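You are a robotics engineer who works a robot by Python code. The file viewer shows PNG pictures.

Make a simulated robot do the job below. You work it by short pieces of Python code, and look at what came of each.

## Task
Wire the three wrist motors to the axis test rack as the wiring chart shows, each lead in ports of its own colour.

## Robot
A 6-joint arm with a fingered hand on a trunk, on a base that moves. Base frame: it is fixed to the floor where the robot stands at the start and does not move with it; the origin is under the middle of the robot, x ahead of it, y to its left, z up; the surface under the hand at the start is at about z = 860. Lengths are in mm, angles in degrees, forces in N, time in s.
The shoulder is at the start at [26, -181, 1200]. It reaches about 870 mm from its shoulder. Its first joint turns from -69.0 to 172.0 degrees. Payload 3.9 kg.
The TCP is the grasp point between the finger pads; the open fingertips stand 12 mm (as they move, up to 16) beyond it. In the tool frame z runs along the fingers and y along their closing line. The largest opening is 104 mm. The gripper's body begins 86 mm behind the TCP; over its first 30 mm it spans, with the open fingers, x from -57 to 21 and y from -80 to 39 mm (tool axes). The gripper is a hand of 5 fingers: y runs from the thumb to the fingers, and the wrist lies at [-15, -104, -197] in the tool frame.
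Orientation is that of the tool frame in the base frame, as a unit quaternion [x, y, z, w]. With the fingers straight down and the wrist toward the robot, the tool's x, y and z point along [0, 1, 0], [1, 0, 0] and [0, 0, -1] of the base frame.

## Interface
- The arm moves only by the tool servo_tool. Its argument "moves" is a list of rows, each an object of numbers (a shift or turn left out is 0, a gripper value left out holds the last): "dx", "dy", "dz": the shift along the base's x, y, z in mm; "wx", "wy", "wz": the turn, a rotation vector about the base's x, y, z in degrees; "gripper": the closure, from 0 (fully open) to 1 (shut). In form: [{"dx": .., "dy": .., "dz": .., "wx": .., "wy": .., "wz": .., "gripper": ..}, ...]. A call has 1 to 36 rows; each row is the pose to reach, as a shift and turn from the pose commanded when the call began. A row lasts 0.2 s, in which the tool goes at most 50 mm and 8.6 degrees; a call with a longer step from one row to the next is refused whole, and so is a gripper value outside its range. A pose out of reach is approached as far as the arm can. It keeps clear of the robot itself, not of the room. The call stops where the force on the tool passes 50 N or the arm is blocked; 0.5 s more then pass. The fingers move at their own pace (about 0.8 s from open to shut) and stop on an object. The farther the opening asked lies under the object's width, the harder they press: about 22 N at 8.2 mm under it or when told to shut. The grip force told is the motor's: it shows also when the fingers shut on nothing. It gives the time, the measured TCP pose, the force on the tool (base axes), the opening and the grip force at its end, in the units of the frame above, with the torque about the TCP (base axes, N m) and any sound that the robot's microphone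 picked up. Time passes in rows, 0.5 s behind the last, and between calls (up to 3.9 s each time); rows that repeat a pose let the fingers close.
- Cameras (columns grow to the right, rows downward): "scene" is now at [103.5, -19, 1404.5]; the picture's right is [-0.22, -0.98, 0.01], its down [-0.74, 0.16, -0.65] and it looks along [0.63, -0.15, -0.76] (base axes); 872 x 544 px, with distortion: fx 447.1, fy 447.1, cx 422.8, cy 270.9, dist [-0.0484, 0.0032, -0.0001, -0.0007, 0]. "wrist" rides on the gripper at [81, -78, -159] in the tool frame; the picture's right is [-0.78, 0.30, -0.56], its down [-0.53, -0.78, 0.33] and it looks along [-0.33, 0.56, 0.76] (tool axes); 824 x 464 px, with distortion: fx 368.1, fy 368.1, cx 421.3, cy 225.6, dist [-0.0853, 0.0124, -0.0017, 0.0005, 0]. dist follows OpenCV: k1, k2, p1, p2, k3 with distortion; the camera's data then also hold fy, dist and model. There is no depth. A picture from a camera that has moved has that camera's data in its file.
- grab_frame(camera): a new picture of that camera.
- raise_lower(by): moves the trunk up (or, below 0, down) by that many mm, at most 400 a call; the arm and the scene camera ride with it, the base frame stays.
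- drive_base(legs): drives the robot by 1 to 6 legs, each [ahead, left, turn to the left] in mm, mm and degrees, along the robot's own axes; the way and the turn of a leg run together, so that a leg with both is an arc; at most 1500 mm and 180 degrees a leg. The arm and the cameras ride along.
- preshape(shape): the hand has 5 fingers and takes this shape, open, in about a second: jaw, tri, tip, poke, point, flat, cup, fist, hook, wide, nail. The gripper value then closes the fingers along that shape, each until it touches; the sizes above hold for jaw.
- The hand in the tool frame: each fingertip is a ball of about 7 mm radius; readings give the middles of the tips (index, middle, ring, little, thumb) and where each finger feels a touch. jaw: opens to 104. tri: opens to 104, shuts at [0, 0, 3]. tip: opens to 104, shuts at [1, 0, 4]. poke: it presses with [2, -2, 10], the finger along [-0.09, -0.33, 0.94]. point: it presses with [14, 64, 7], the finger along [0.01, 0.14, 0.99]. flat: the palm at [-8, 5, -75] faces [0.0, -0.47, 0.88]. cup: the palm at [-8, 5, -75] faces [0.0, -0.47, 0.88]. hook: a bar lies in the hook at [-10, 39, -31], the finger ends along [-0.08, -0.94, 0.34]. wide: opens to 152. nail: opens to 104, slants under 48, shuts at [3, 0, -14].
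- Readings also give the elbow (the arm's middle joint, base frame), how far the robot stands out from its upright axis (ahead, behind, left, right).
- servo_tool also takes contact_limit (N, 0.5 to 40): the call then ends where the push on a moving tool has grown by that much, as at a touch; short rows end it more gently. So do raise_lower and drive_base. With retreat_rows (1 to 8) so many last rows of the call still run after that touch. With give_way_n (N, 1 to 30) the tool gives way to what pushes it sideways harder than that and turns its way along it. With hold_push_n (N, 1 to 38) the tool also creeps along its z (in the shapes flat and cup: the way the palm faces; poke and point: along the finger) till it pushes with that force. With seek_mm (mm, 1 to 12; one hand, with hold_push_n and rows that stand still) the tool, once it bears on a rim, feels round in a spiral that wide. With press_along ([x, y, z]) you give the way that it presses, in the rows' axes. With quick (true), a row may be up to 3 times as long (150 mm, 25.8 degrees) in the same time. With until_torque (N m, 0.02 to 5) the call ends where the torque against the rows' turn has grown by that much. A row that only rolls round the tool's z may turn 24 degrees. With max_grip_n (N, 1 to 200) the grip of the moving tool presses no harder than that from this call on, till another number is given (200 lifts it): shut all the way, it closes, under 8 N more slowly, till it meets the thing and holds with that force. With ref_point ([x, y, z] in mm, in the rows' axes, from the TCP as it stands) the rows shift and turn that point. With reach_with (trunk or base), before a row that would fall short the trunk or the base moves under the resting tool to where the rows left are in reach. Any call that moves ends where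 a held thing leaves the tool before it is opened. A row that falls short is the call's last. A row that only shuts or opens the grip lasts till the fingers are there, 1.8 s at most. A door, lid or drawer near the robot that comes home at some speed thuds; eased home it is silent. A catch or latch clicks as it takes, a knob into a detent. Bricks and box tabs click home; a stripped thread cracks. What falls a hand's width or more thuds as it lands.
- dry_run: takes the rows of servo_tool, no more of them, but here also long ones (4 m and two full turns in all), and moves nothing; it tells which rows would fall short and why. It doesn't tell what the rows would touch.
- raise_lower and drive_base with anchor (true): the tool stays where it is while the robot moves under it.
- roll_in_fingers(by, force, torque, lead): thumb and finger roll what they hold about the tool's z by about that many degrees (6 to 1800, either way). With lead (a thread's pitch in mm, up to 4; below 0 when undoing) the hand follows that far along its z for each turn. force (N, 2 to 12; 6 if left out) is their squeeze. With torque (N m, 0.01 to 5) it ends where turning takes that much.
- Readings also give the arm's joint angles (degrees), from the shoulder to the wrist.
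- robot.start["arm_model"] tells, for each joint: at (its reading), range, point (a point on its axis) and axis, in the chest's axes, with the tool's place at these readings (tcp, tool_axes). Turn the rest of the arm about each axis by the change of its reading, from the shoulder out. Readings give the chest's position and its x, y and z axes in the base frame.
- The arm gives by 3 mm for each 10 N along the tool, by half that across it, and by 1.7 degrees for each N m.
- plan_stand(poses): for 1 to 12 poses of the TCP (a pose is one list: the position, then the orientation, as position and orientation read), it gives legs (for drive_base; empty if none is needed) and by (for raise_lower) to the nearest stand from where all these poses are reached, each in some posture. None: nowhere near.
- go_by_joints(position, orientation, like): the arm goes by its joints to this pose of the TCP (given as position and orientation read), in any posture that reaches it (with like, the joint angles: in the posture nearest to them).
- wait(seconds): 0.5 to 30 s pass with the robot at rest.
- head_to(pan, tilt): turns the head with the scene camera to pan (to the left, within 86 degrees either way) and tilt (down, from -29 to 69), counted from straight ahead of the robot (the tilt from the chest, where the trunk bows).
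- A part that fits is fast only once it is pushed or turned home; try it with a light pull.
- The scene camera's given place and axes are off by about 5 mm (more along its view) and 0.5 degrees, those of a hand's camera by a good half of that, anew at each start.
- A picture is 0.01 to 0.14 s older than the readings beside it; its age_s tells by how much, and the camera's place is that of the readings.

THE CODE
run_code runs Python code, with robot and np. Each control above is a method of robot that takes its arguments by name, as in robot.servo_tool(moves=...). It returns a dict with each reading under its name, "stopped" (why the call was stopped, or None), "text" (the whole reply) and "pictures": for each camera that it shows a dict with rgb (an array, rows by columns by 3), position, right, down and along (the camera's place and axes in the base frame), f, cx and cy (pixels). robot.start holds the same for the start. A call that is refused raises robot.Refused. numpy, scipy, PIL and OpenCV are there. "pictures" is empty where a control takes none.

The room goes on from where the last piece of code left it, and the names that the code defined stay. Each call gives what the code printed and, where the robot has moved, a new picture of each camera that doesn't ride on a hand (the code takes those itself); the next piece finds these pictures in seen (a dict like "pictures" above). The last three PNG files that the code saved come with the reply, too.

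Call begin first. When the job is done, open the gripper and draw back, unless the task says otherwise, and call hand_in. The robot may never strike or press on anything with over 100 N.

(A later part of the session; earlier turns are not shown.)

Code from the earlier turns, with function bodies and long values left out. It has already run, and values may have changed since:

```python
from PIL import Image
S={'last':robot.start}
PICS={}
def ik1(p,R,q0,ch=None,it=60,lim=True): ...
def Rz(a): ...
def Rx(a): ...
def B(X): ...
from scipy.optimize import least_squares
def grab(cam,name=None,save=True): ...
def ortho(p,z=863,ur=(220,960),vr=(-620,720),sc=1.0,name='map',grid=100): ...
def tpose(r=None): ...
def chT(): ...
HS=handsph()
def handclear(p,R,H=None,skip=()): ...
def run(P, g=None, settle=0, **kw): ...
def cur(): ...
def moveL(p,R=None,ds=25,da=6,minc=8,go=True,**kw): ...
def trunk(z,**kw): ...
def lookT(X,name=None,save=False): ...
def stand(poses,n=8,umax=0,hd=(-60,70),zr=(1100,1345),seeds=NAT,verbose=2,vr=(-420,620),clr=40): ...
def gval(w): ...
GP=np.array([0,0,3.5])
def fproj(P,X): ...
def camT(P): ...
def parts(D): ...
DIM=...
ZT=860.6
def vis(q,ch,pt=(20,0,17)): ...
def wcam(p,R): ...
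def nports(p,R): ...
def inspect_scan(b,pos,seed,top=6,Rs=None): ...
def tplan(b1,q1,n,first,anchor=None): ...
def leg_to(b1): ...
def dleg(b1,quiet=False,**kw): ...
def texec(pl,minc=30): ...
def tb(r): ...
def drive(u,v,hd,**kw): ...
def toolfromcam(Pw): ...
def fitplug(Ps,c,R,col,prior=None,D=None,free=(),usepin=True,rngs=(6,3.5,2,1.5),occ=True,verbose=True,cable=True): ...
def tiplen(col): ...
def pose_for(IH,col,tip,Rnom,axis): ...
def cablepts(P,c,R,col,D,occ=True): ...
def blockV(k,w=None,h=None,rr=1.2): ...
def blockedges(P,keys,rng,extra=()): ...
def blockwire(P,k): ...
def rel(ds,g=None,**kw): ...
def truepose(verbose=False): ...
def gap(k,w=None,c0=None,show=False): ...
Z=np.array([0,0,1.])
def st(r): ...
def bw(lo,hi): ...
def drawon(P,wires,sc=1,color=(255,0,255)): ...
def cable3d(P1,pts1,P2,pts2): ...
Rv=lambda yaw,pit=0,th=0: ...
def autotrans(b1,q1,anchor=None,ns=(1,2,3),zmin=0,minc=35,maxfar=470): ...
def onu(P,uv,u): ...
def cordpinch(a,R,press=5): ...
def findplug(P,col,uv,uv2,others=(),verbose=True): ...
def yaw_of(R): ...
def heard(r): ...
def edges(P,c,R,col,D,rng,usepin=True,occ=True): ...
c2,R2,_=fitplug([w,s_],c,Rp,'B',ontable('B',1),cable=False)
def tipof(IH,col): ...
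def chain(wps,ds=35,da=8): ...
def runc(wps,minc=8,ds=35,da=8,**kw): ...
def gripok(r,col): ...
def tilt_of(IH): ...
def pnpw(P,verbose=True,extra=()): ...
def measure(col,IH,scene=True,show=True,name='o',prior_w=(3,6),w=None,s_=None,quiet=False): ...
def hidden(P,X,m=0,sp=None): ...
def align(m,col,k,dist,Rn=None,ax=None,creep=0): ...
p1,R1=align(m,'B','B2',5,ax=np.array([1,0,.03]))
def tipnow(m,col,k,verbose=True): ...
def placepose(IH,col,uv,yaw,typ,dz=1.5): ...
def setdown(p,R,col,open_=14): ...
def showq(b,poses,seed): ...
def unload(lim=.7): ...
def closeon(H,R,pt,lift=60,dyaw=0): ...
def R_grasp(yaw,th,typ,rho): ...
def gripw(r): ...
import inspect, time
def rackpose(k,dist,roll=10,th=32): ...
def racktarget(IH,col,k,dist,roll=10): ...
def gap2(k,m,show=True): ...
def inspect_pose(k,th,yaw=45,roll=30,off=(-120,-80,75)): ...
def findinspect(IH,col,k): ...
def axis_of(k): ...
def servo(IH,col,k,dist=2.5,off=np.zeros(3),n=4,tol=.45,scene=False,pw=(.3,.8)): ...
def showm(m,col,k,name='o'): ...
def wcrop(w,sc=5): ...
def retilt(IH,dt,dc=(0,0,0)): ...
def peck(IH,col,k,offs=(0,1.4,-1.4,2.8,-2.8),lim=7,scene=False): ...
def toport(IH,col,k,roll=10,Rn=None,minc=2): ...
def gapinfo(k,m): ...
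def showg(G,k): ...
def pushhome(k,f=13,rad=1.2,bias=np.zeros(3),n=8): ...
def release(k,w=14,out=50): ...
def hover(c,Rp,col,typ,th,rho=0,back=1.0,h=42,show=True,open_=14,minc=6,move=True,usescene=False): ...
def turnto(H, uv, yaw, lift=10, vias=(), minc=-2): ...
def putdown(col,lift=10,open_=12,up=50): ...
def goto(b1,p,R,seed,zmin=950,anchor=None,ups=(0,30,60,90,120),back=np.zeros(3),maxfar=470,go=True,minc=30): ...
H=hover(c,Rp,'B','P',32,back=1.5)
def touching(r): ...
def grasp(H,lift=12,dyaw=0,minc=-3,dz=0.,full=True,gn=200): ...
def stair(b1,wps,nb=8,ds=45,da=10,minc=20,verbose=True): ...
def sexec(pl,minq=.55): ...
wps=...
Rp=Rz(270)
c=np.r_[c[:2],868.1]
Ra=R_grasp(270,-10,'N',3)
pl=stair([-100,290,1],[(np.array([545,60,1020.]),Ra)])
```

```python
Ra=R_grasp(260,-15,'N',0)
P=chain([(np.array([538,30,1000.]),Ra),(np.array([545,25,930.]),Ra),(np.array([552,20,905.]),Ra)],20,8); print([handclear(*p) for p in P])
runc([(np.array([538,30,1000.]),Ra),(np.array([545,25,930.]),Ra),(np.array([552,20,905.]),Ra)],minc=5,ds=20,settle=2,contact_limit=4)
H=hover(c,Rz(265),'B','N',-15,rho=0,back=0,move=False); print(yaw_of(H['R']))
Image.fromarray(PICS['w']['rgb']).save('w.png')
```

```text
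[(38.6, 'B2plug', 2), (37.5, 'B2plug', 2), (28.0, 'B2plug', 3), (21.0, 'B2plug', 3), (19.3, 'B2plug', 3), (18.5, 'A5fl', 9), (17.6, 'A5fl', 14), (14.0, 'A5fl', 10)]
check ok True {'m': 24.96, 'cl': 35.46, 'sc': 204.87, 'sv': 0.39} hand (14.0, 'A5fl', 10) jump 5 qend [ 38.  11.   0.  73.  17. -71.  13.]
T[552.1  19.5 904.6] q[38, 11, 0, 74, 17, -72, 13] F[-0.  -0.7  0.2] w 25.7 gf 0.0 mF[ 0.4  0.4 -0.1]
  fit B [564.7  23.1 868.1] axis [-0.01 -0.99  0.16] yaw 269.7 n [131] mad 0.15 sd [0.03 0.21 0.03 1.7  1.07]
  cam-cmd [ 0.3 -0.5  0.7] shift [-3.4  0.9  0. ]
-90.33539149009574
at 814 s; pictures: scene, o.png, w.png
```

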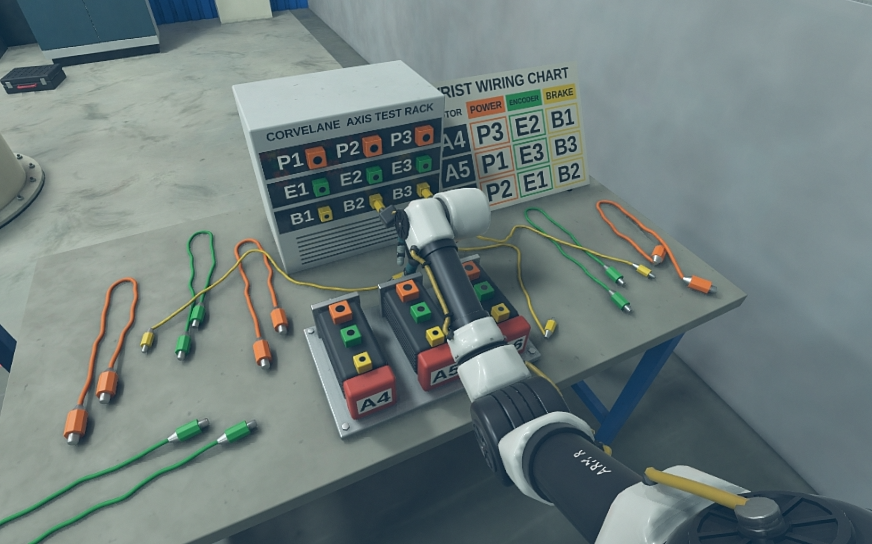

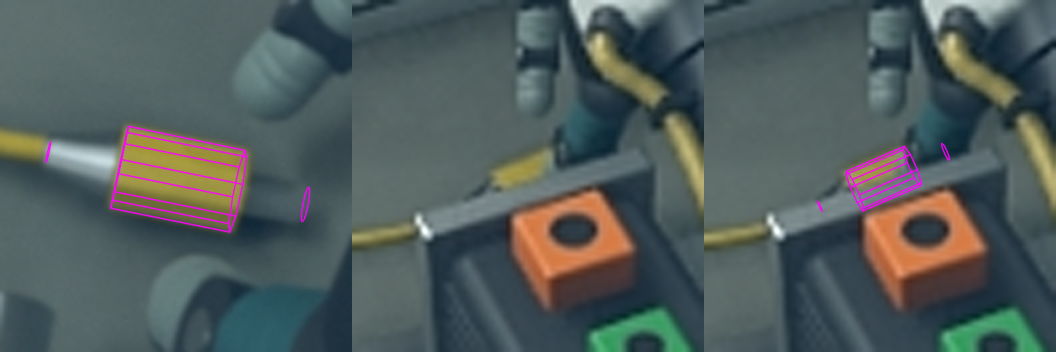

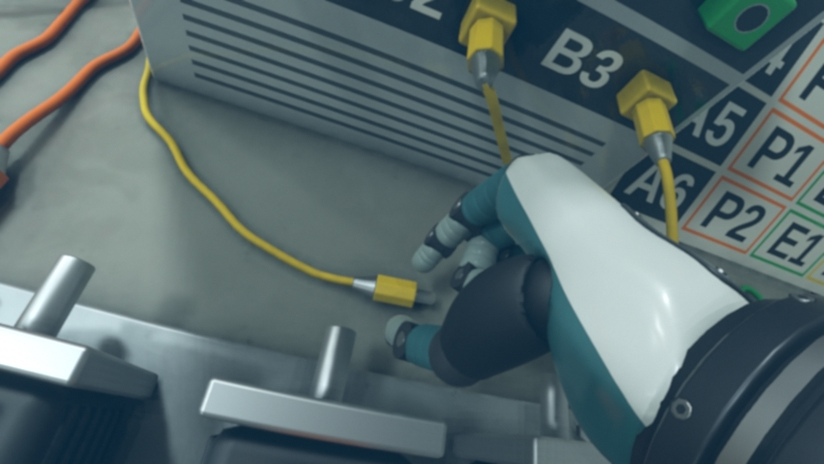

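```python
H['R']=Rz(269.7)
IH=grasp(H,lift=12,dyaw=-6,full=False,gn=7,dz=-1)
r=rel([Z*0]*4,g=1.0,max_grip_n=200); print(gripw(r),r['touch'],r['fingertips'][0],r['fingertips'][4])
Image.fromarray(wcrop(grab('wrist','w',False))).save('o.png')
```

```text
check ok True {'m': 33.63, 'cl': 15.88, 'sc': 213.01, 'sv': 0.33} hand (5.9, 'table', 0) jump 4 qend [ 40.  11.   0.  64.  20. -66.   7.]
T[566.2  22.8 877.4] q[40, 11, 0, 65, 20, -66, 7] F[-0.  -0.2  1.4] w 25.7 gf 0.1
T[564.2  24.3 871.9] q[40, 11, 0, 65, 20, -66, 7] F[ 0.7 -0.3  2.4] w 26.2 gf 0.1 t:i---T
T[565.1  23.8 873.3] q[40, 11, 0, 65, 20, -66, 7] F[-0.5 -0.2  3.2] w 25.1 gf 0.1 t:----T mF[0.3 0.3 2.3]
T[565.6  23.9 873.3] q[40, 11, 0, 64, 20, -66, 7] F[0.1 0.6 1.1] w 25.7 gf 0.0 t:----T
T[565.4  24.  873. ] q[40, 11, 0, 64, 20, -66, 7] F[-0.  -0.9  0.4] w 27.6 gf 1.9 t:i---T mF[-0.1 -0.2  1.8]
T[564.8  23.6 872.3] q[40, 10, 0, 64, 20, -66, 7] F[0.2 0.1 0.5] w 28.5 gf 0.0
T[564.8  23.7 872.6] q[40, 10, 0, 64, 20, -66, 7] F[ 0.3 -0.3 -0.2] w 28.9 gf 0.0 mF[0.1 0.3 0.2]
T[564.8  23.5 872.6] q[40, 10, 0, 64, 20, -66, 7] F[0.3 0.5 0.2] w 15.1 gf 6.8 t:i---T mF[-0.1  0.   0.4]
T[562.   22.8 885.5] q[40, 11, 0, 66, 20, -68, 8] F[ 0.3  0.5 -0.3] w 15.2 gf 6.7 t:i---T mF[0.2 0.3 0. ]
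  IH [-0.3 -0.3  4.6] touch widths [17.0, 17.3] [[0.4, 9.8, 4.7], None, None, None, [2.2, -7.5, 1.9]]
T[562.   22.8 885.5] q[40, 11, 0, 66, 20, -68, 8] F[-0.2 -0.8  0. ] w 12.1 gf 21.9 t:i---T mF[ 0.1 -0.3 -0.2]
15.9 [[-0.1, 9.3, 4.1], None, None, None, [0.5, -6.6, 1.9]] [0.7, 11.8, 3.4] [1.3, -11.5, 2.8]
at 825 s; pictures: scene, o.png
```

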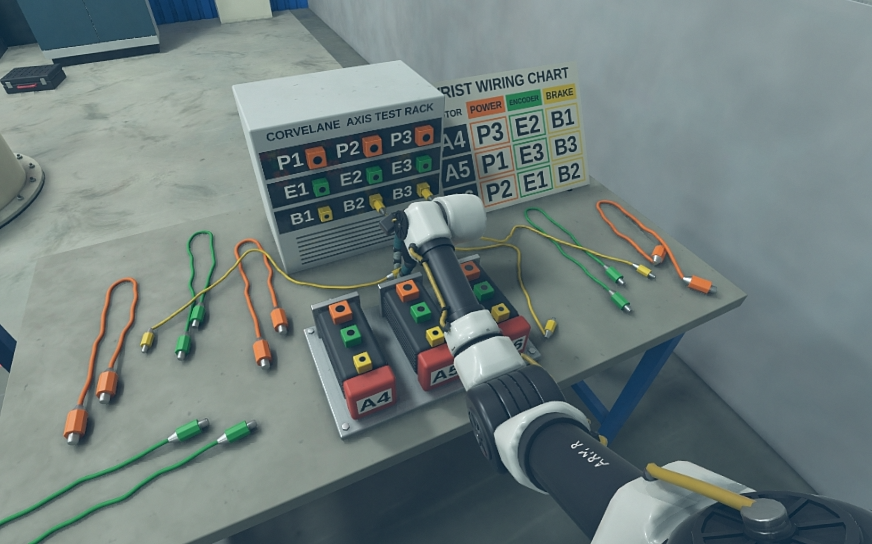

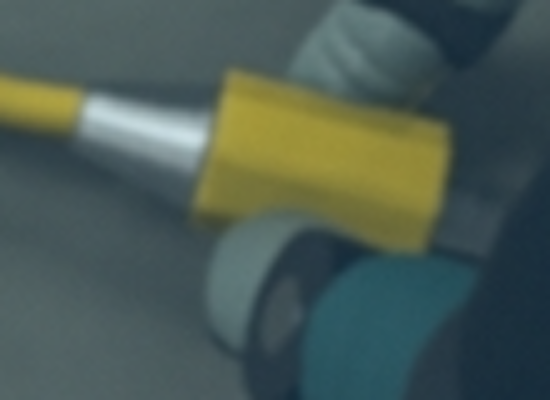

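```python
r=rel([Z*0]*2,g=1.0,max_grip_n=12)
p0,R0=cur()
W_=[(np.array([558,60,884.]),R0),(np.array([560,130,886.]),R0),(np.array([560,195,895.]),R0),(np.array([555,230,915.]),R0)]
print([handclear(*p,skip=('table',)) for p in chain(W_,25,8)])
runc(W_,minc=4,ds=30)
R1=Rz(30)@R0; R2=Rz(75)@R0; R3=Rz(115)@R0
wps=[(np.array([510,310,915.]),R1),(np.array([455,365,912.]),R2),(np.array([450,368,905.]),R3)]
pl=stair([-30,321,50],wps,minc=8)
s=lookT(np.array([560,330,870]),'s',True)
```

```text
T[562.   22.8 885.5] q[40, 11, 0, 66, 20, -68, 8] F[-0.4 -0.6 -0.1] w 12.8 gf 12.1 t:i---T mF[-0.1 -0.1 -0.3]
[(7.7, 'A5shaft', 14), (2.3, 'A5shaft', 14), (14.6, 'B2plug', 15), (20.3, 'A5fl', 10), (20.4, 'A4fl', 10), (10.4, 'A4shaft', 9), (7.3, 'A4shaft', 9), (17.1, 'A4shaft', 9), (19.4, 'A4fl', 10), (25.3, 'A4fl', 10)]
check ok True {'m': 8.25, 'cl': 14.02, 'sc': 177.79, 'sv': 0.36} hand (2.3, 'A5shaft', 14) jump 3 qend [ 39. -15.   0.  71.  -8. -70.  18.]
Traceback (most recent call last):
  File "code163", line 5, in <module>
    runc(W_,minc=4,ds=30)
    ~~~~^^^^^^^^^^^^^^^^^
  File "code95", line 9, in runc
    P=chain(wps,ds,da); ok,wv,hc,q,j=check(P); assert ok and wv['cl']>8 and hc[0]>minc and j<30,'path check failed'; return run(P,**kw)
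                                                      ^^^^^^^^^^^^^^^^^^^^^^^^^^^^^^^^^^^^^^^^^
AssertionError: path check failed
at 826 s; pictures: scene
```

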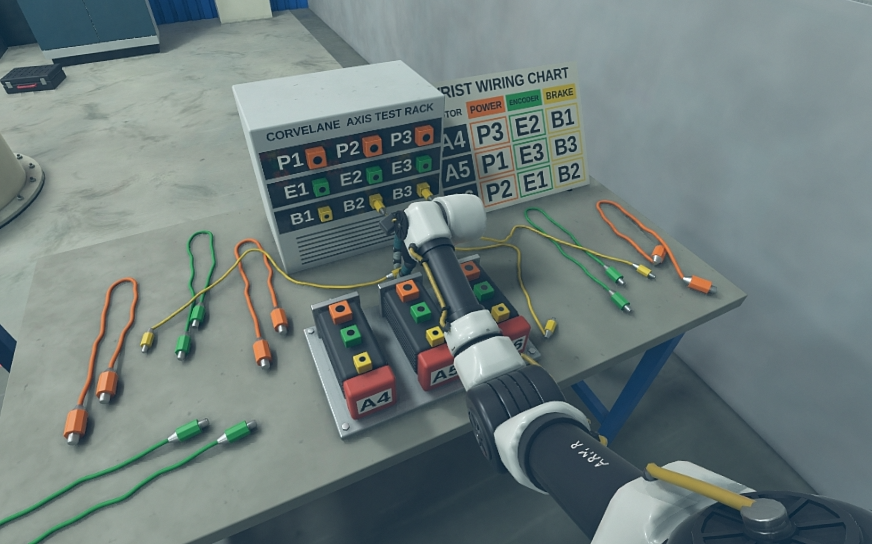

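```python
W_=[(np.array([552,20,905.]),R0),(np.array([545,25,928.]),R0),(np.array([546,130,928.]),R0),(np.array([546,190,925.]),R0)]
print([handclear(*p,skip=('table',))[0] for p in chain(W_,25,8)])
runc(W_,minc=4,ds=30)
R1=Rz(30)@R0; R2=Rz(75)@R0; R3=Rz(115)@R0
wps=[(np.array([510,300,920.]),R1),(np.array([455,365,915.]),R2),(np.array([450,368,905.]),R3)]
pl=stair([-30,321,50],wps,minc=8)
s=lookT(np.array([560,330,870]),'s',True)
```

```text
[14.3, 18.3, 12.4, 15.0, 18.9, 22.2, 19.3, 14.4, 11.5, 18.1]
check ok True {'m': 12.64, 'cl': 34.63, 'sc': 174.87, 'sv': 0.38} hand (11.5, 'A4shaft', 7) jump 6 qend [ 38. -10.   0.  77.  -3. -75.  16.]
T[544.3 191.3 927.4] q[38, -11, 0, 78, -4, -75, 16] F[-0.7  0.1 -0.4] w 12.2 gf 11.6 t:i---T
  stair quality 0.63 hand 11 [('b', [-53.0, 311.0, 32.0]), ('a', 3), ('b', [-45.0, 314.0, 38.0]), ('a', 5), ('b', [-38.0, 318.0, 44.0]), ('a', 3), ('b', [-30.0, 321.0, 50.0]), ('a', 1)] qend [ -4.  65.   0. 110. 100. -74. -40.]
at 831 s; pictures: scene, s.png
```

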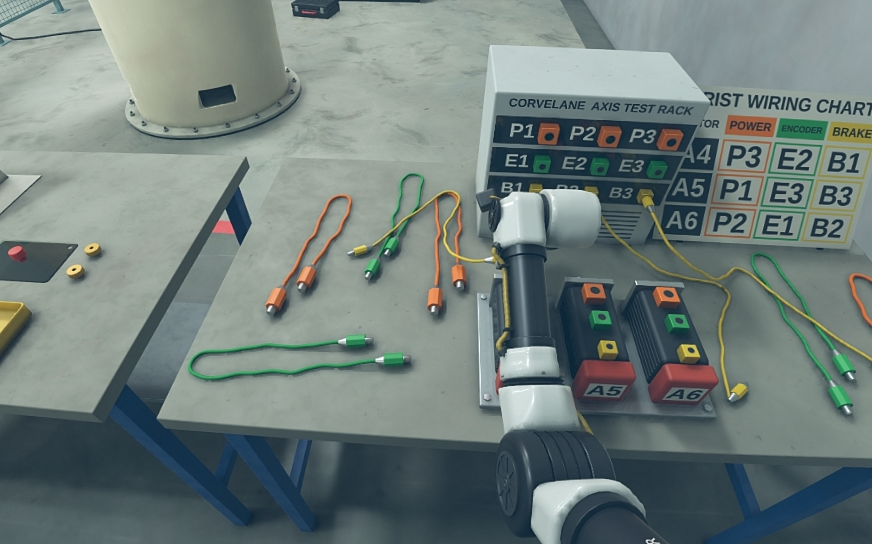

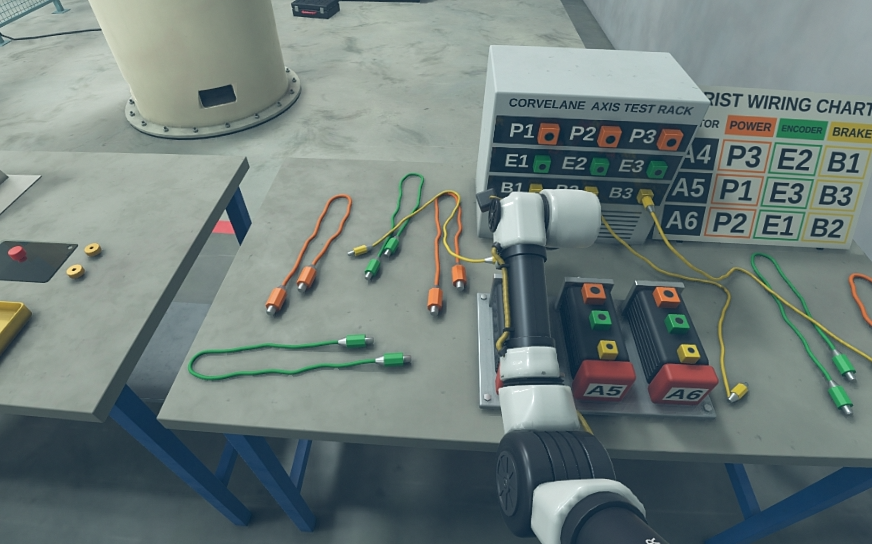

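```python
pl=stair([-50,320,42],wps[:2]+[(np.array([470,366,905.]),R3),(np.array([515,362,888.]),R3)],minc=8)
sexec(pl)
s=lookT(np.array([560,380,870]),'s',True); w=grab('wrist','w'); print(gripw(S['last']))
```

```text
stair: none; reached (1.8571428571428572, (12, 8, 0)) 15
Traceback (most recent call last):
  File "code165", line 2, in <module>
    sexec(pl)
    ~~~~~^^^^
  File "code151", line 35, in sexec
    assert pl and pl['qual']>minq and pl['hc']>pl['minc'],'bad plan'
           ^^^^^^^^^^^^^^^^^^^^^^^^^^^^^^^^^^^^^^^^^^^^^^
AssertionError: bad plan
at 831 s; pictures: none, as the robot has not moved
```

```python
for b in ([-50,320,42,1267],[-30,321,50,1267],[-10,280,55,1267],[0,220,62,1267]):
    print(b); showq(b,[wps[1],(np.array([470,366,905.]),R3),(np.array([515,362,888.]),R3)],[-4,65,0,110,100,-74,-40])
```

```text
[-50, 320, 42, 1267]
   True [ -3.  55.   0. 118.  72. -64.  -0.] {'m': 25.79, 'cl': 66.58, 'sc': 241.51, 'sv': 0.2, 'det': -0.39}
   True [  21.   39.    0.   95.   80. -103.  -46.] {'m': 12.21, 'cl': 16.31, 'sc': 243.28, 'sv': 0.31, 'det': -0.92}
   True [  29.   35.    0.   79.   74. -106.  -56.] {'m': 9.45, 'cl': 12.29, 'sc': 259.32, 'sv': 0.28, 'det': -1.03}
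[-30, 321, 50, 1267]
   False [ -40.  124.    0.  105.  164.  -11. -100.] {'m': -0.5, 'cl': 82.57, 'sc': 296.88, 'sv': 0.01, 'det': 0.02}
   False [ -55.  135.    0.   85.  164.  -49. -103.] {'m': -0.5, 'cl': 35.14, 'sc': 310.92, 'sv': 0.19, 'det': 0.58}
   False [ -65.  139.    0.   67.  164.  -61. -105.] {'m': -0.5, 'cl': 18.75, 'sc': 327.86, 'sv': 0.2, 'det': 0.8}
[-10, 280, 55, 1267]
   False [ -40.  129.    0.  105.  164.  -10. -115.] {'m': -0.5, 'cl': 82.16, 'sc': 286.5, 'sv': 0.01, 'det': 0.02}
   False [ -51.  131.    0.   92.  164.  -41. -100.] {'m': -0.5, 'cl': 39.46, 'sc': 307.12, 'sv': 0.16, 'det': 0.39}
   False [ -61.  135.    0.   75.  164.  -53. -103.] {'m': -0.5, 'cl': 19.49, 'sc': 324.89, 'sv': 0.19, 'det': 0.66}
[0, 220, 62, 1267]
   False [ -37.  134.    0.  109.  164.   -5. -116.] {'m': -0.5, 'cl': 117.98, 'sc': 267.26, 'sv': 0.01, 'det': -0.02}
   False [-49. 128.   0.  95. 164. -35. -94.] {'m': -0.5, 'cl': 44.13, 'sc': 308.7, 'sv': 0.12, 'det': 0.28}
   False [-58. 131.   0.  78. 164. -48. -99.] {'m': -0.5, 'cl': 21.8, 'sc': 326.89, 'sv': 0.17, 'det': 0.53}
at 831 s; pictures: none, as the robot has not moved
```

```python
trunk(1340,anchor=True)
pl=stair([-30,320,48],wps[:2]+[(np.array([470,366,905.]),R3),(np.array([515,362,888.]),R3)],minc=8)
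sexec(pl)
s=lookT(np.array([560,380,870]),'s',True); w=grab('wrist','w'); print(gripw(S['last']))
```

```text
T[545.2 191.3 925.1] q[34, -10, 0, 67, -2, -63, 16] F[-0.2  0.4  1.1] w 12.1 gf 12.6 t:i---T
  chest [ -91.41  293.36    1.14 1337.5 ]
  stair quality 0.72 hand 11 [('b', [-45.0, 313.0, 36.0]), ('a', 8), ('b', [-30.0, 320.0, 48.0]), ('a', 6)] qend [ 15.  40.   0.  79.  78. -93. -60.]
check ok True {'m': 32.97, 'cl': 46.6, 'sc': 162.2, 'sv': 0.26} hand (10.7, 'A4fl', 14) jump 8 qend [  7.  27.   0. 104.  55. -80. -18.]
T[456.4 364.6 915.4] q[7, 28, 0, 104, 56, -80, -18] F[ 0.2  0.2 -0.4] w 14.1 gf 12.2 t:i---T
check ok True {'m': 21.85, 'cl': 25.27, 'sc': 244.61, 'sv': 0.21} hand (17.1, 'table', 0) jump 9 qend [ 16.  40.   0.  78.  78. -93. -60.]
T[515.2 363.6 887. ] q[15, 41, 0, 79, 79, -93, -59] F[-0.   1.1 -0.5] w 14.2 gf 11.9 t:i---T
15.700000000000001
at 850 s; pictures: scene, s.png, w.png
```

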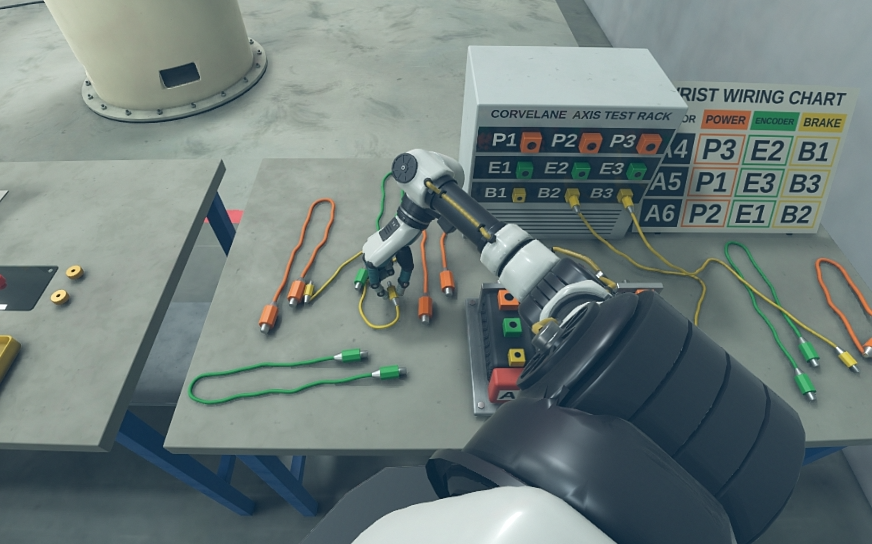

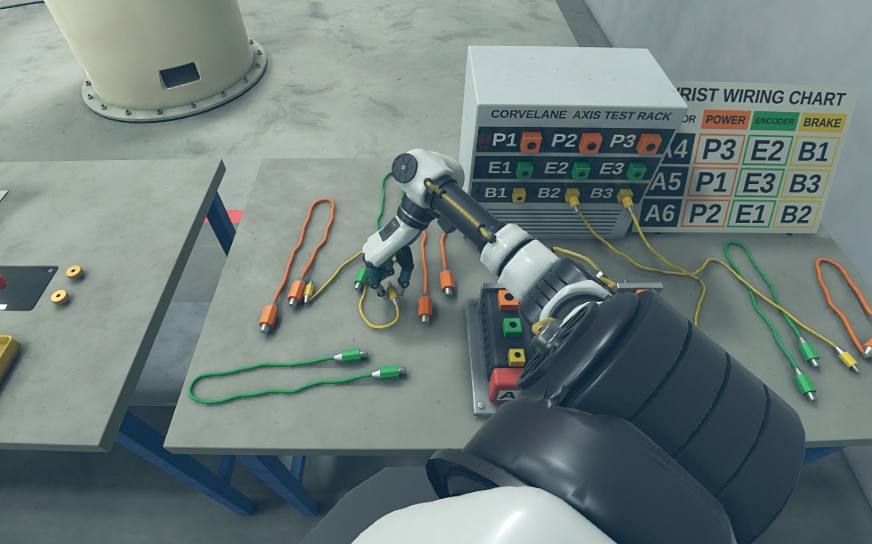

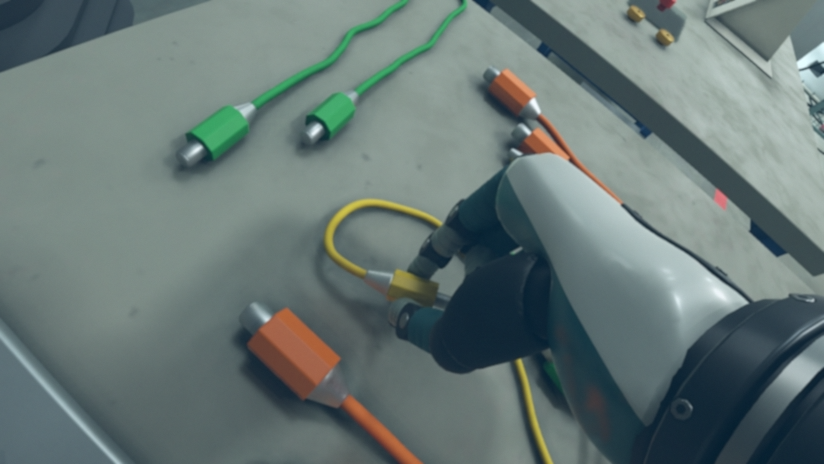

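```python
r=rel([-Z*z for z in np.linspace(3,15,8)],contact_limit=2.)
rel([Z*0]*3,g=gval(28),max_grip_n=200); rel([Z*5,Z*15,Z*30,Z*60])
s=lookT(np.array([560,380,870]),'s',False); w=grab('wrist','w')
```

```text
T[515.1 362.5 872.2] q[15, 39, 0, 76, 77, -92, -62] F[0.5 0.3 0. ] w 14.0 gf 12.2 t:i---T
T[515.2 362.2 872.4] q[15, 39, 0, 76, 77, -92, -62] F[-0.6  0.4  2. ] w 28.5 gf 0.1 t:----T mF[-0.1 -0.1  0.1]
T[514.7 362.8 932.1] q[14, 46, 0, 86, 84, -94, -53] F[ 0.7 -0.1  0.1] w 28.5 gf 0.1
at 856 s; pictures: scene, w.png
```

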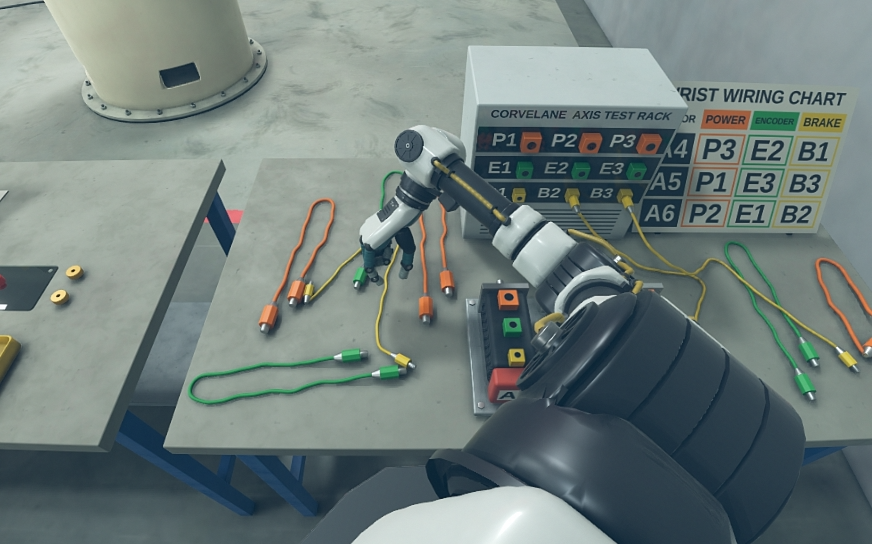

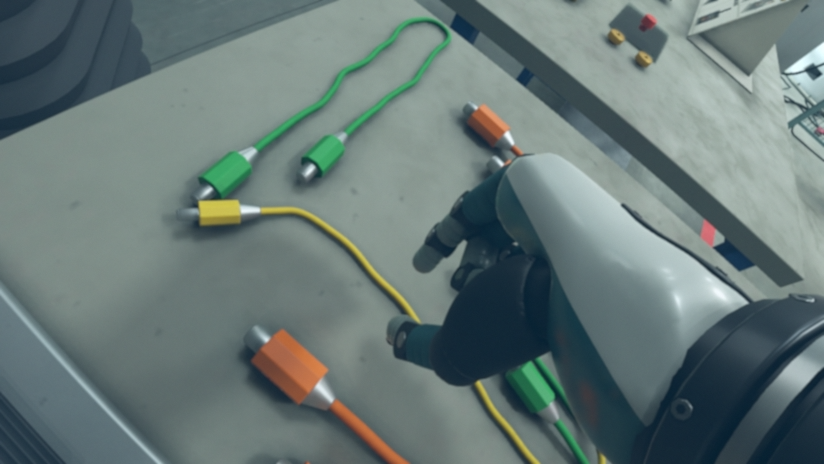

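```python
def fitsize(P,c,R,col,D=None):
    P=camT(P); D=dict(D or DIM[col]); c=np.array(c); y=yaw_of(R); ro=0
    for rng in (2.5,1.8,1.5):
        R=Rz(y)@Rx(ro); c[2]=ZT+D['W']/2; pa=parts(D); e=[t for t in edges(P,c,R,col,D,rng,False,True) if t[0]==0]
        Xl=np.array([pa[pi][i]*(1-t)+pa[pi][j]*t for pi,i,j,t,x,n,w in e]); xx=np.array([t[4] for t in e]); N=np.array([t[5] for t in e])
        def res(x):
            X=(Xl*[x[3]/D['L'],x[4]/D['W'],x[4]/D['W']])@(Rz(x[2])@Rx(x[5])).T+[x[0],x[1],ZT+x[4]/2]
            return np.r_[((fproj(P,X)-xx)*N).sum(1)/.3,x[5]/4]
        s=least_squares(res,[c[0],c[1],y,D['L'],D['W'],ro],loss='soft_l1'); c[:2]=s.x[:2]; y=s.x[2]; D['L'],D['W']=s.x[3:5]; ro=s.x[5]
    print('  ',col,np.round(s.x,2),len(e),'mad %.2f'%(np.median(np.abs(s.fun))*.3),'dist %.0f'%np.linalg.norm(c-P['position'])); return D
for col,a,b in (('B',(220,213),(185,215)),('E',(226,175),(200,196)),('E',(323,157),(305,177)),('P',(288,368),(256,337)),('P',(487,125),(470,109))):
    c_,R_=findplug(w,col,a,b,verbose=False); fitsize(w,c_,R_,col)
```

```text
   B [ 384.61  342.52 -128.97   24.15   14.93    1.1 ] 99 mad 0.16 dist 272
   E [365.04 363.02 -82.14  29.87  18.71  -0.58] 116 mad 0.10 dist 285
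   E [395.22 427.56 -81.21  30.2   18.63   0.07] 98 mad 0.19 dist 298
   P [ 488.43  302.9  -179.42   35.78   23.33    2.28] 176 mad 0.10 dist 234
   P [469.79 581.19 175.09  35.93  23.37   4.22] 100 mad 0.11 dist 383
at 856 s; pictures: none, as the robot has not moved
```

```python
DIM['B'].update(L=24.,lp=13.); DIM['E'].update(L=30.,lp=13.); DIM['P'].update(L=36.,W=23.4,lp=13.)
moveL(np.array([520,420,1000.]),Rv(170,0,15),settle=1)
w=grab('wrist','w'); s=lookT(np.array([560,430,870]),'s',False)
im=ortho(s,z=866,ur=(240,940),vr=(200,700),sc=1.3,name='map',grid=50)
```

```text
check ok True {'m': 24.91, 'cl': 32.17, 'sc': 259.56, 'sv': 0.26} hand (75.5, 'table', 0) jump 8 qend [ 10.  49.   0. 104.  76. -78. -14.]
T[ 519.7  420.7 1000.8] q[10, 50, 0, 104, 77, -77, -14] F[-0.9  0.   0.3] w 28.5 gf 0.1
at 858 s; pictures: scene, w.png, map.png
```

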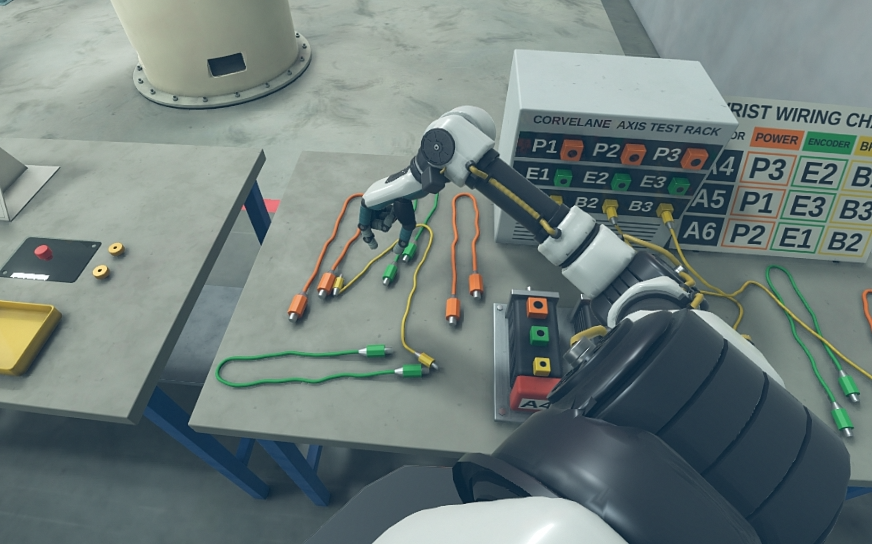

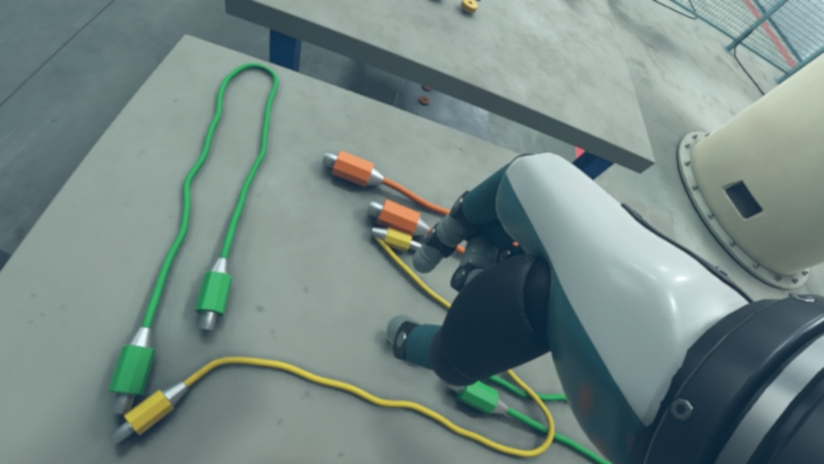

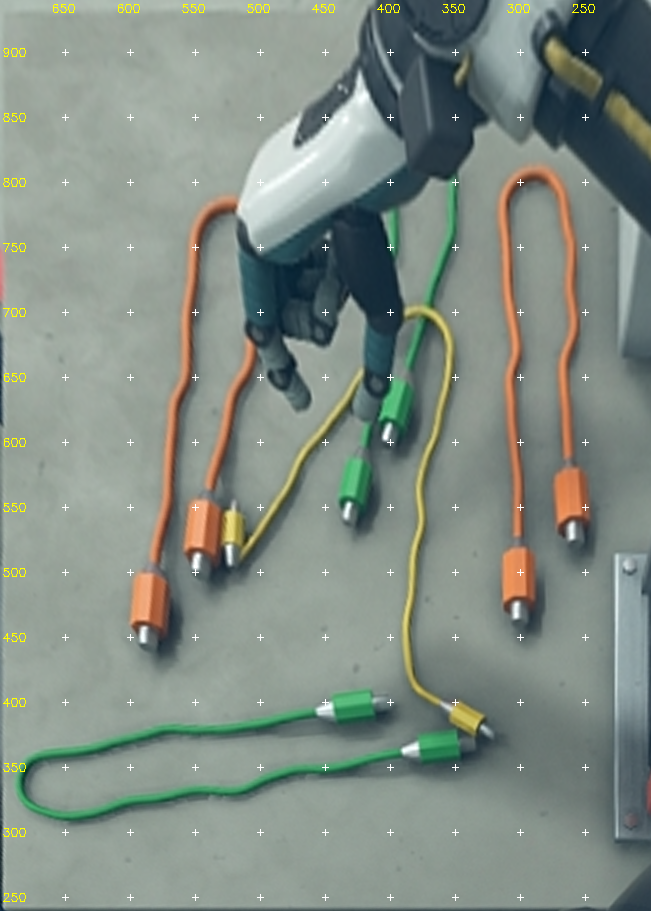

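```python
Rq=Rv(100,0,10)
pl=stair([-40,470,28],[(np.array([570,490,950.]),Rq)]); sexec(pl)
r=rel([Z*0]*2,g=1.0,max_grip_n=8)
w=grab('wrist','w',False)
Image.fromarray(ortho(w,z=866,ur=(420,680),vr=(400,620),sc=3,name=None,grid=20)).save('map.png')
Image.fromarray(w['rgb']).save('w.png')
```

```text
stair quality 1.00 hand 79 [('b', [-40.0, 470.0, 28.0]), ('a', 8)] qend [ 19.   7.   0.  95.   4. -77.  22.]
check ok True {'m': 18.04, 'cl': 80.04, 'sc': 117.72, 'sv': 0.33} hand (79.1, 'table', 0) jump 5 qend [ 20.   6.   0.  95.   2. -76.  22.]
T[569.4 489.  949.8] q[20, 6, 0, 96, 3, -77, 22] F[ 1.   0.8 -0.4] w 28.5 gf 0.0
T[569.3 488.8 949.7] q[20, 6, 0, 96, 3, -77, 22] F[ 0.5 -0.4 -0.7] w 0.0 gf 7.7 mF[0.2 0.  0. ]
at 868 s; pictures: scene, map.png, w.png
```

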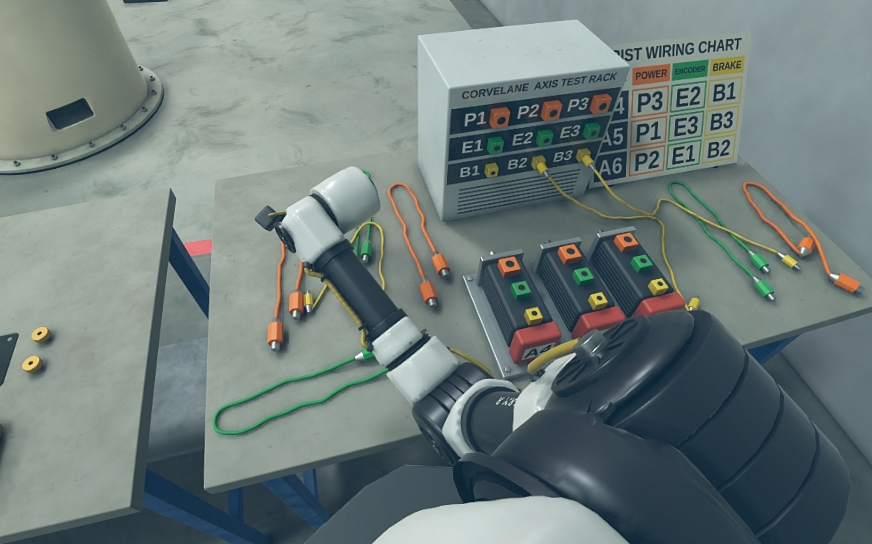

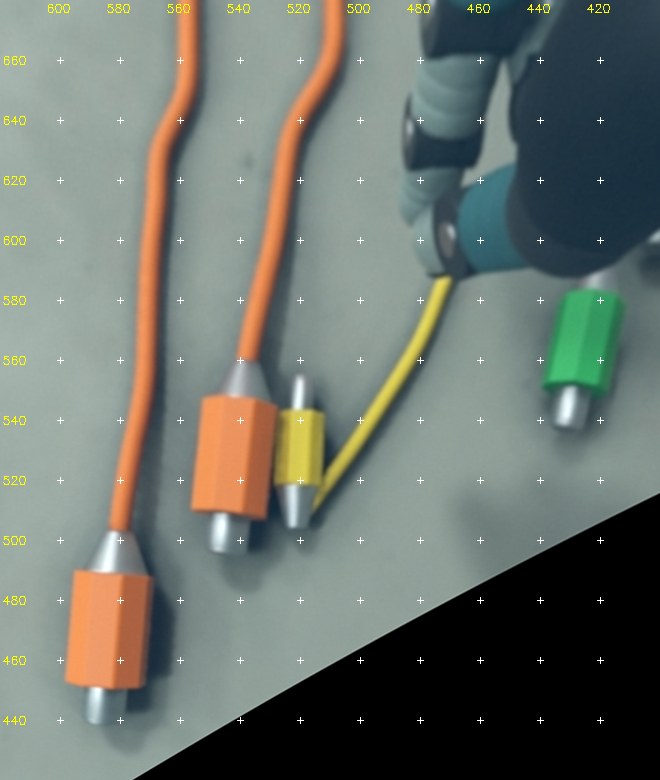

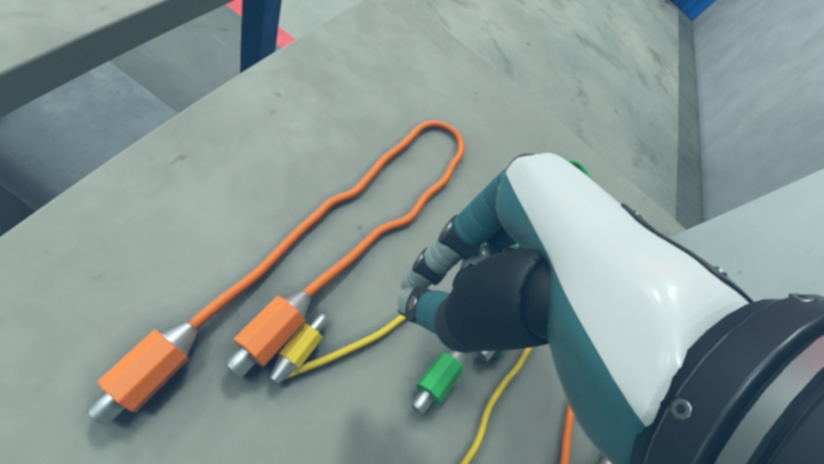

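```python
moveL(np.array([585,500,880.]),Rq,minc=3)
r=rel([-Z*z for z in np.linspace(1,10,10)],contact_limit=2.); print(r['touch'],r['fingertips'][0],r['fingertips'][4])
zt=tpose()[0][2]; r=rel([Z*1.0]*2)
p0,_=cur()
r=run(chain([(np.array([530,502,p0[2]]),Rq),(np.array([470,503,p0[2]]),Rq)],12,8),contact_limit=4)
w=grab('wrist','w',False)
Image.fromarray(ortho(w,z=866,ur=(380,640),vr=(400,620),sc=2.5,name=None,grid=20)).save('map.png')
```

```text
check ok True {'m': 27.76, 'cl': 105.35, 'sc': 116.67, 'sv': 0.46} hand (9.1, 'table', 0) jump 5 qend [ 20.   5.   0.  80.   1. -63.  21.]
T[584.2 501.6 880.6] q[20, 5, 0, 81, 1, -63, 21] F[0.3 0.5 0.7] w 0.0 gf 8.2
T[584.9 500.5 871.9] q[20, 5, 0, 80, 1, -62, 21] F[-0.6  0.5 -0.5] w 0.0 gf 7.9
  STOPPED: stopped in row 10: the force on the tool changed by as much as was asked; the commanded po
Traceback (most recent call last):
  File "code172", line 2, in <module>
    r=rel([-Z*z for z in np.linspace(1,10,10)],contact_limit=2.); print(r['touch'],r['fingertips'][0],r['fingertips'][4])
                                                                        ~^^^^^^^^^
KeyError: 'touch'
at 871 s; pictures: scene
```

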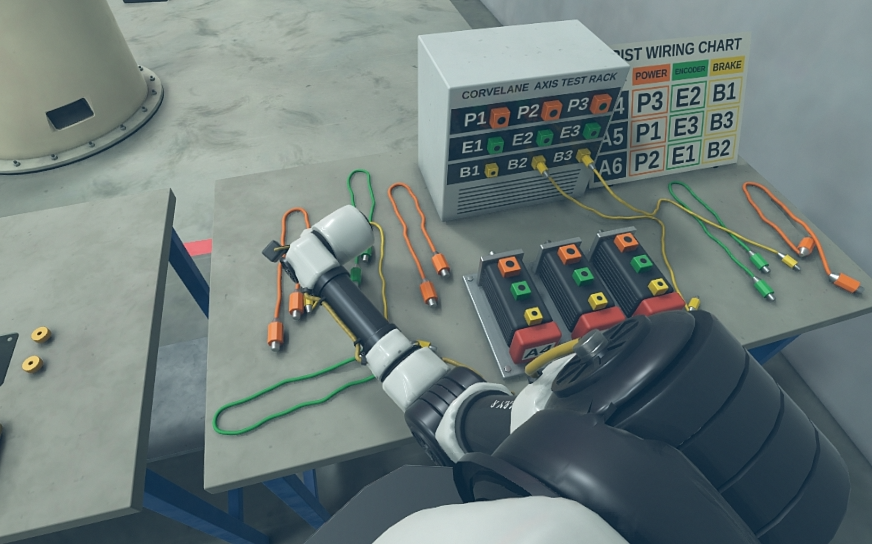

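```python
p0,_=cur(); z0=872.8
r=run(chain([(np.array([580,500,z0]),Rq),(np.array([530,502,z0]),Rq),(np.array([470,503,z0]),Rq)],12,8),contact_limit=4)
w=grab('wrist','w',False)
Image.fromarray(ortho(w,z=866,ur=(380,640),vr=(400,620),sc=2.5,name=None,grid=20)).save('map.png')
```

```text
!! off by 8.5 mm 0.2 deg
T[478.5 502.2 873. ] q[4, -3, 0, 102, -7, -67, 21] F[ 0.2 -0.4  1.2] w 0.0 gf 8.4
  out of reach, approached as far as the arm can: row 12 (row 12: the arm would meet the robot's body; short by 9.0 mm and 0.0 degrees)
at 876 s; pictures: scene, map.png
```

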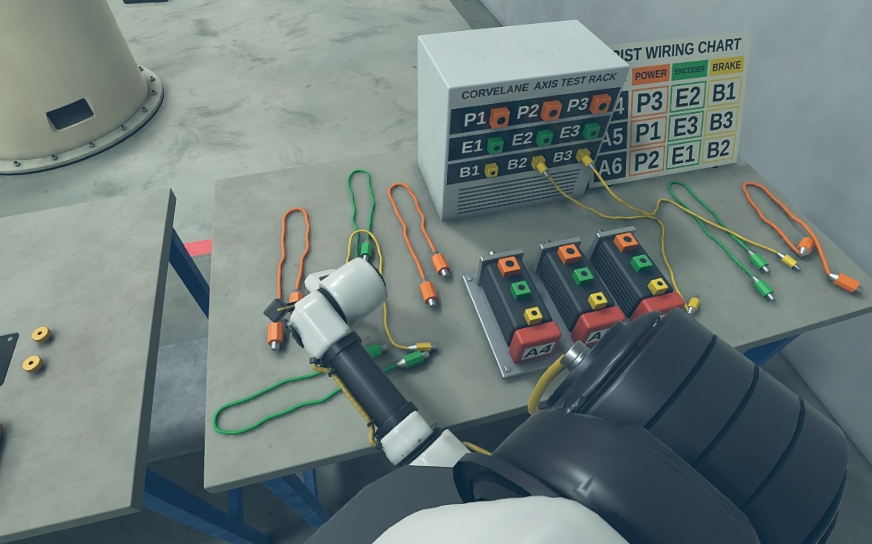

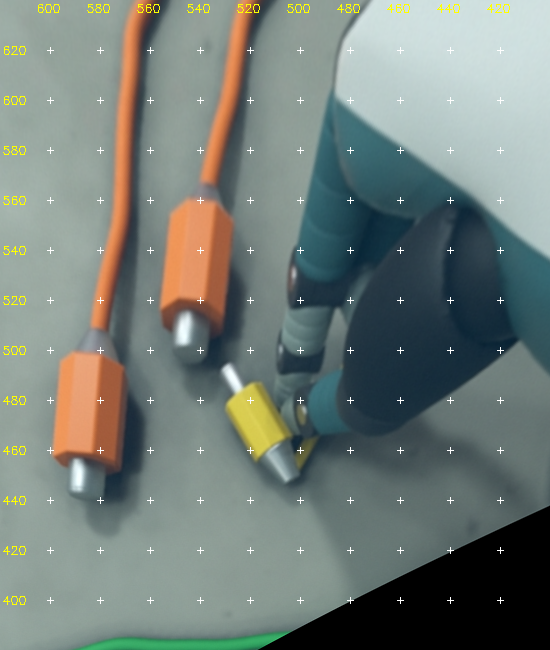

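```python
r=run(chain([(np.array([484,512,z0]),Rq),(np.array([482,528,z0]),Rq)],6,8),contact_limit=4)
r=run(chain([(np.array([490,520,z0+4]),Rq),(np.array([500,505,z0+50]),Rq)],15,8))
w=grab('wrist','w',False)
Image.fromarray(ortho(w,z=866,ur=(380,640),vr=(400,620),sc=2.5,name=None,grid=20)).save('map.png')
```

```text
!! off by 14.0 mm 0.3 deg
T[481.8 514.  872.9] q[6, -5, 0, 99, -8, -67, 21] F[-0.5 -0.6 -0.3] w 0.0 gf 7.9
  out of reach, approached as far as the arm can: row 3 (row 3: the arm would meet the robot's body; short by 4.0 mm and 0.0 degrees)
T[499.6 504.6 921.3] q[10, -2, 0, 104, -6, -76, 21] F[ 0.1 -0.2 -0.4] w 0.0 gf 7.8
at 879 s; pictures: scene, map.png
```

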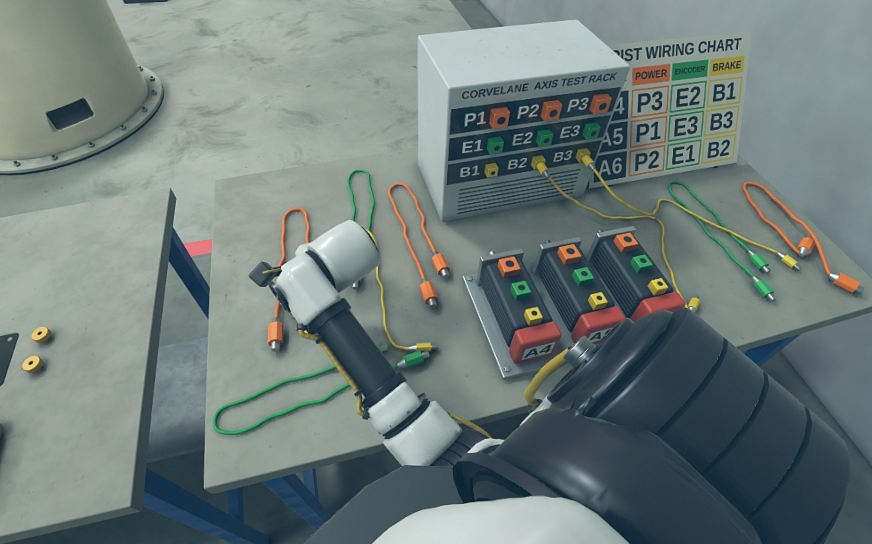

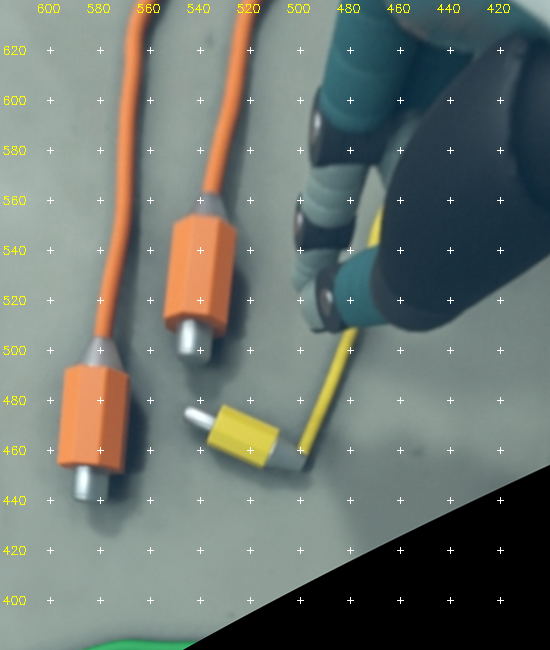

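```python
src=inspect.getsource(stair).replace("e['sc']/40","(e['sc']-85)/40"); exec(src)
src=inspect.getsource(stand).replace("max(0,50-(sdbox","max(0,135-(sdbox"); exec(src)
c,Rp=findplug(w,'B',tuple(fproj(camT(w),np.array([466,523,868.]))),tuple(fproj(camT(w),np.array([475,544,868.])))); y1b=(c,Rp)
R=R_grasp(yaw_of(Rp),32,'P',0)
k=stand([(c+Z*5,R),(c+Z*50,R),rackpose('B1',30),rackpose('B1',-13)],n=4,verbose=1,seeds=[[36,10,0,76,-18,-83,98],[20,6,0,96,3,-77,22]],vr=(-420,750))
k=stand([(c+Z*5,R),(c+Z*50,R)],n=4,verbose=1,seeds=[[36,10,0,76,-18,-83,98],[20,6,0,96,3,-77,22]],vr=(-420,750))
```

```text
fit B [465.  523.1 867.9] axis [ 0.41  0.91 -0.02] yaw 65.8 n [132] mad 0.12 sd [0.09 0.07 0.34 0.72 0.27]
  cost 0.9 base [-205.  303.   49. 1326.]
       [ 23.   7.   0.  66. -26. -52.  93.] {'m': 29.98, 'cl': 74.47, 'sc': 133.95, 'sv': 0.34, 'det': -1.14}
       [ 24.   7.   0.  74. -23. -60.  88.] {'m': 30.45, 'cl': 119.44, 'sc': 139.39, 'sv': 0.39, 'det': -1.24}
       [ 18.  49.   0.  69.   7. -87. 136.] {'m': 27.87, 'cl': 97.37, 'sc': 304.36, 'sv': 0.23, 'det': -0.8}
       [ 34.  44.   0.  48.  -2. -78. 128.] {'m': 37.25, 'cl': 55.4, 'sc': 316.1, 'sv': 0.19, 'det': -0.77}
  cost 0.0 base [-147.  750.    0. 1206.]
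       [ 27.   9.   0.  96.  17. -72.  37.] {'m': 32.0, 'cl': 69.88, 'sc': 154.06, 'sv': 0.45, 'det': -1.15}
       [ 30.  10.   0.  99.  17. -79.  39.] {'m': 32.6, 'cl': 83.77, 'sc': 165.02, 'sv': 0.44, 'det': -1.11}
at 879 s; pictures: none, as the robot has not moved
```

```python
rel([Z*0]*2,g=gval(29),max_grip_n=200)
pl=stair([-195,305,48],[(np.array([490,500,960.]),R)]); sexec(pl)
H=hover(c,Rp,'B','P',32,back=1.5)
print(vis(ik1(*rackpose('B1',3),np.array([34,44,0,48,-2,-78,128.]),chT())[0],chT())[0])
```

```text
T[499.3 505.  921. ] q[10, -2, 0, 104, -6, -76, 21] F[ 0.3  1.  -0.3] w 27.7 gf 0.2 mF[-0.3  0.  -0.1]
  stair: none; reached (0.0, (0, 0, 0)) 6
Traceback (most recent call last):
  File "code176", line 2, in <module>
    pl=stair([-195,305,48],[(np.array([490,500,960.]),R)]); sexec(pl)
                                                            ~~~~~^^^^
  File "code151", line 35, in sexec
    assert pl and pl['qual']>minq and pl['hc']>pl['minc'],'bad plan'
           ^^^^^^^^^^^^^^^^^^^^^^^^^^^^^^^^^^^^^^^^^^^^^^
AssertionError: bad plan
at 880 s; pictures: scene
```

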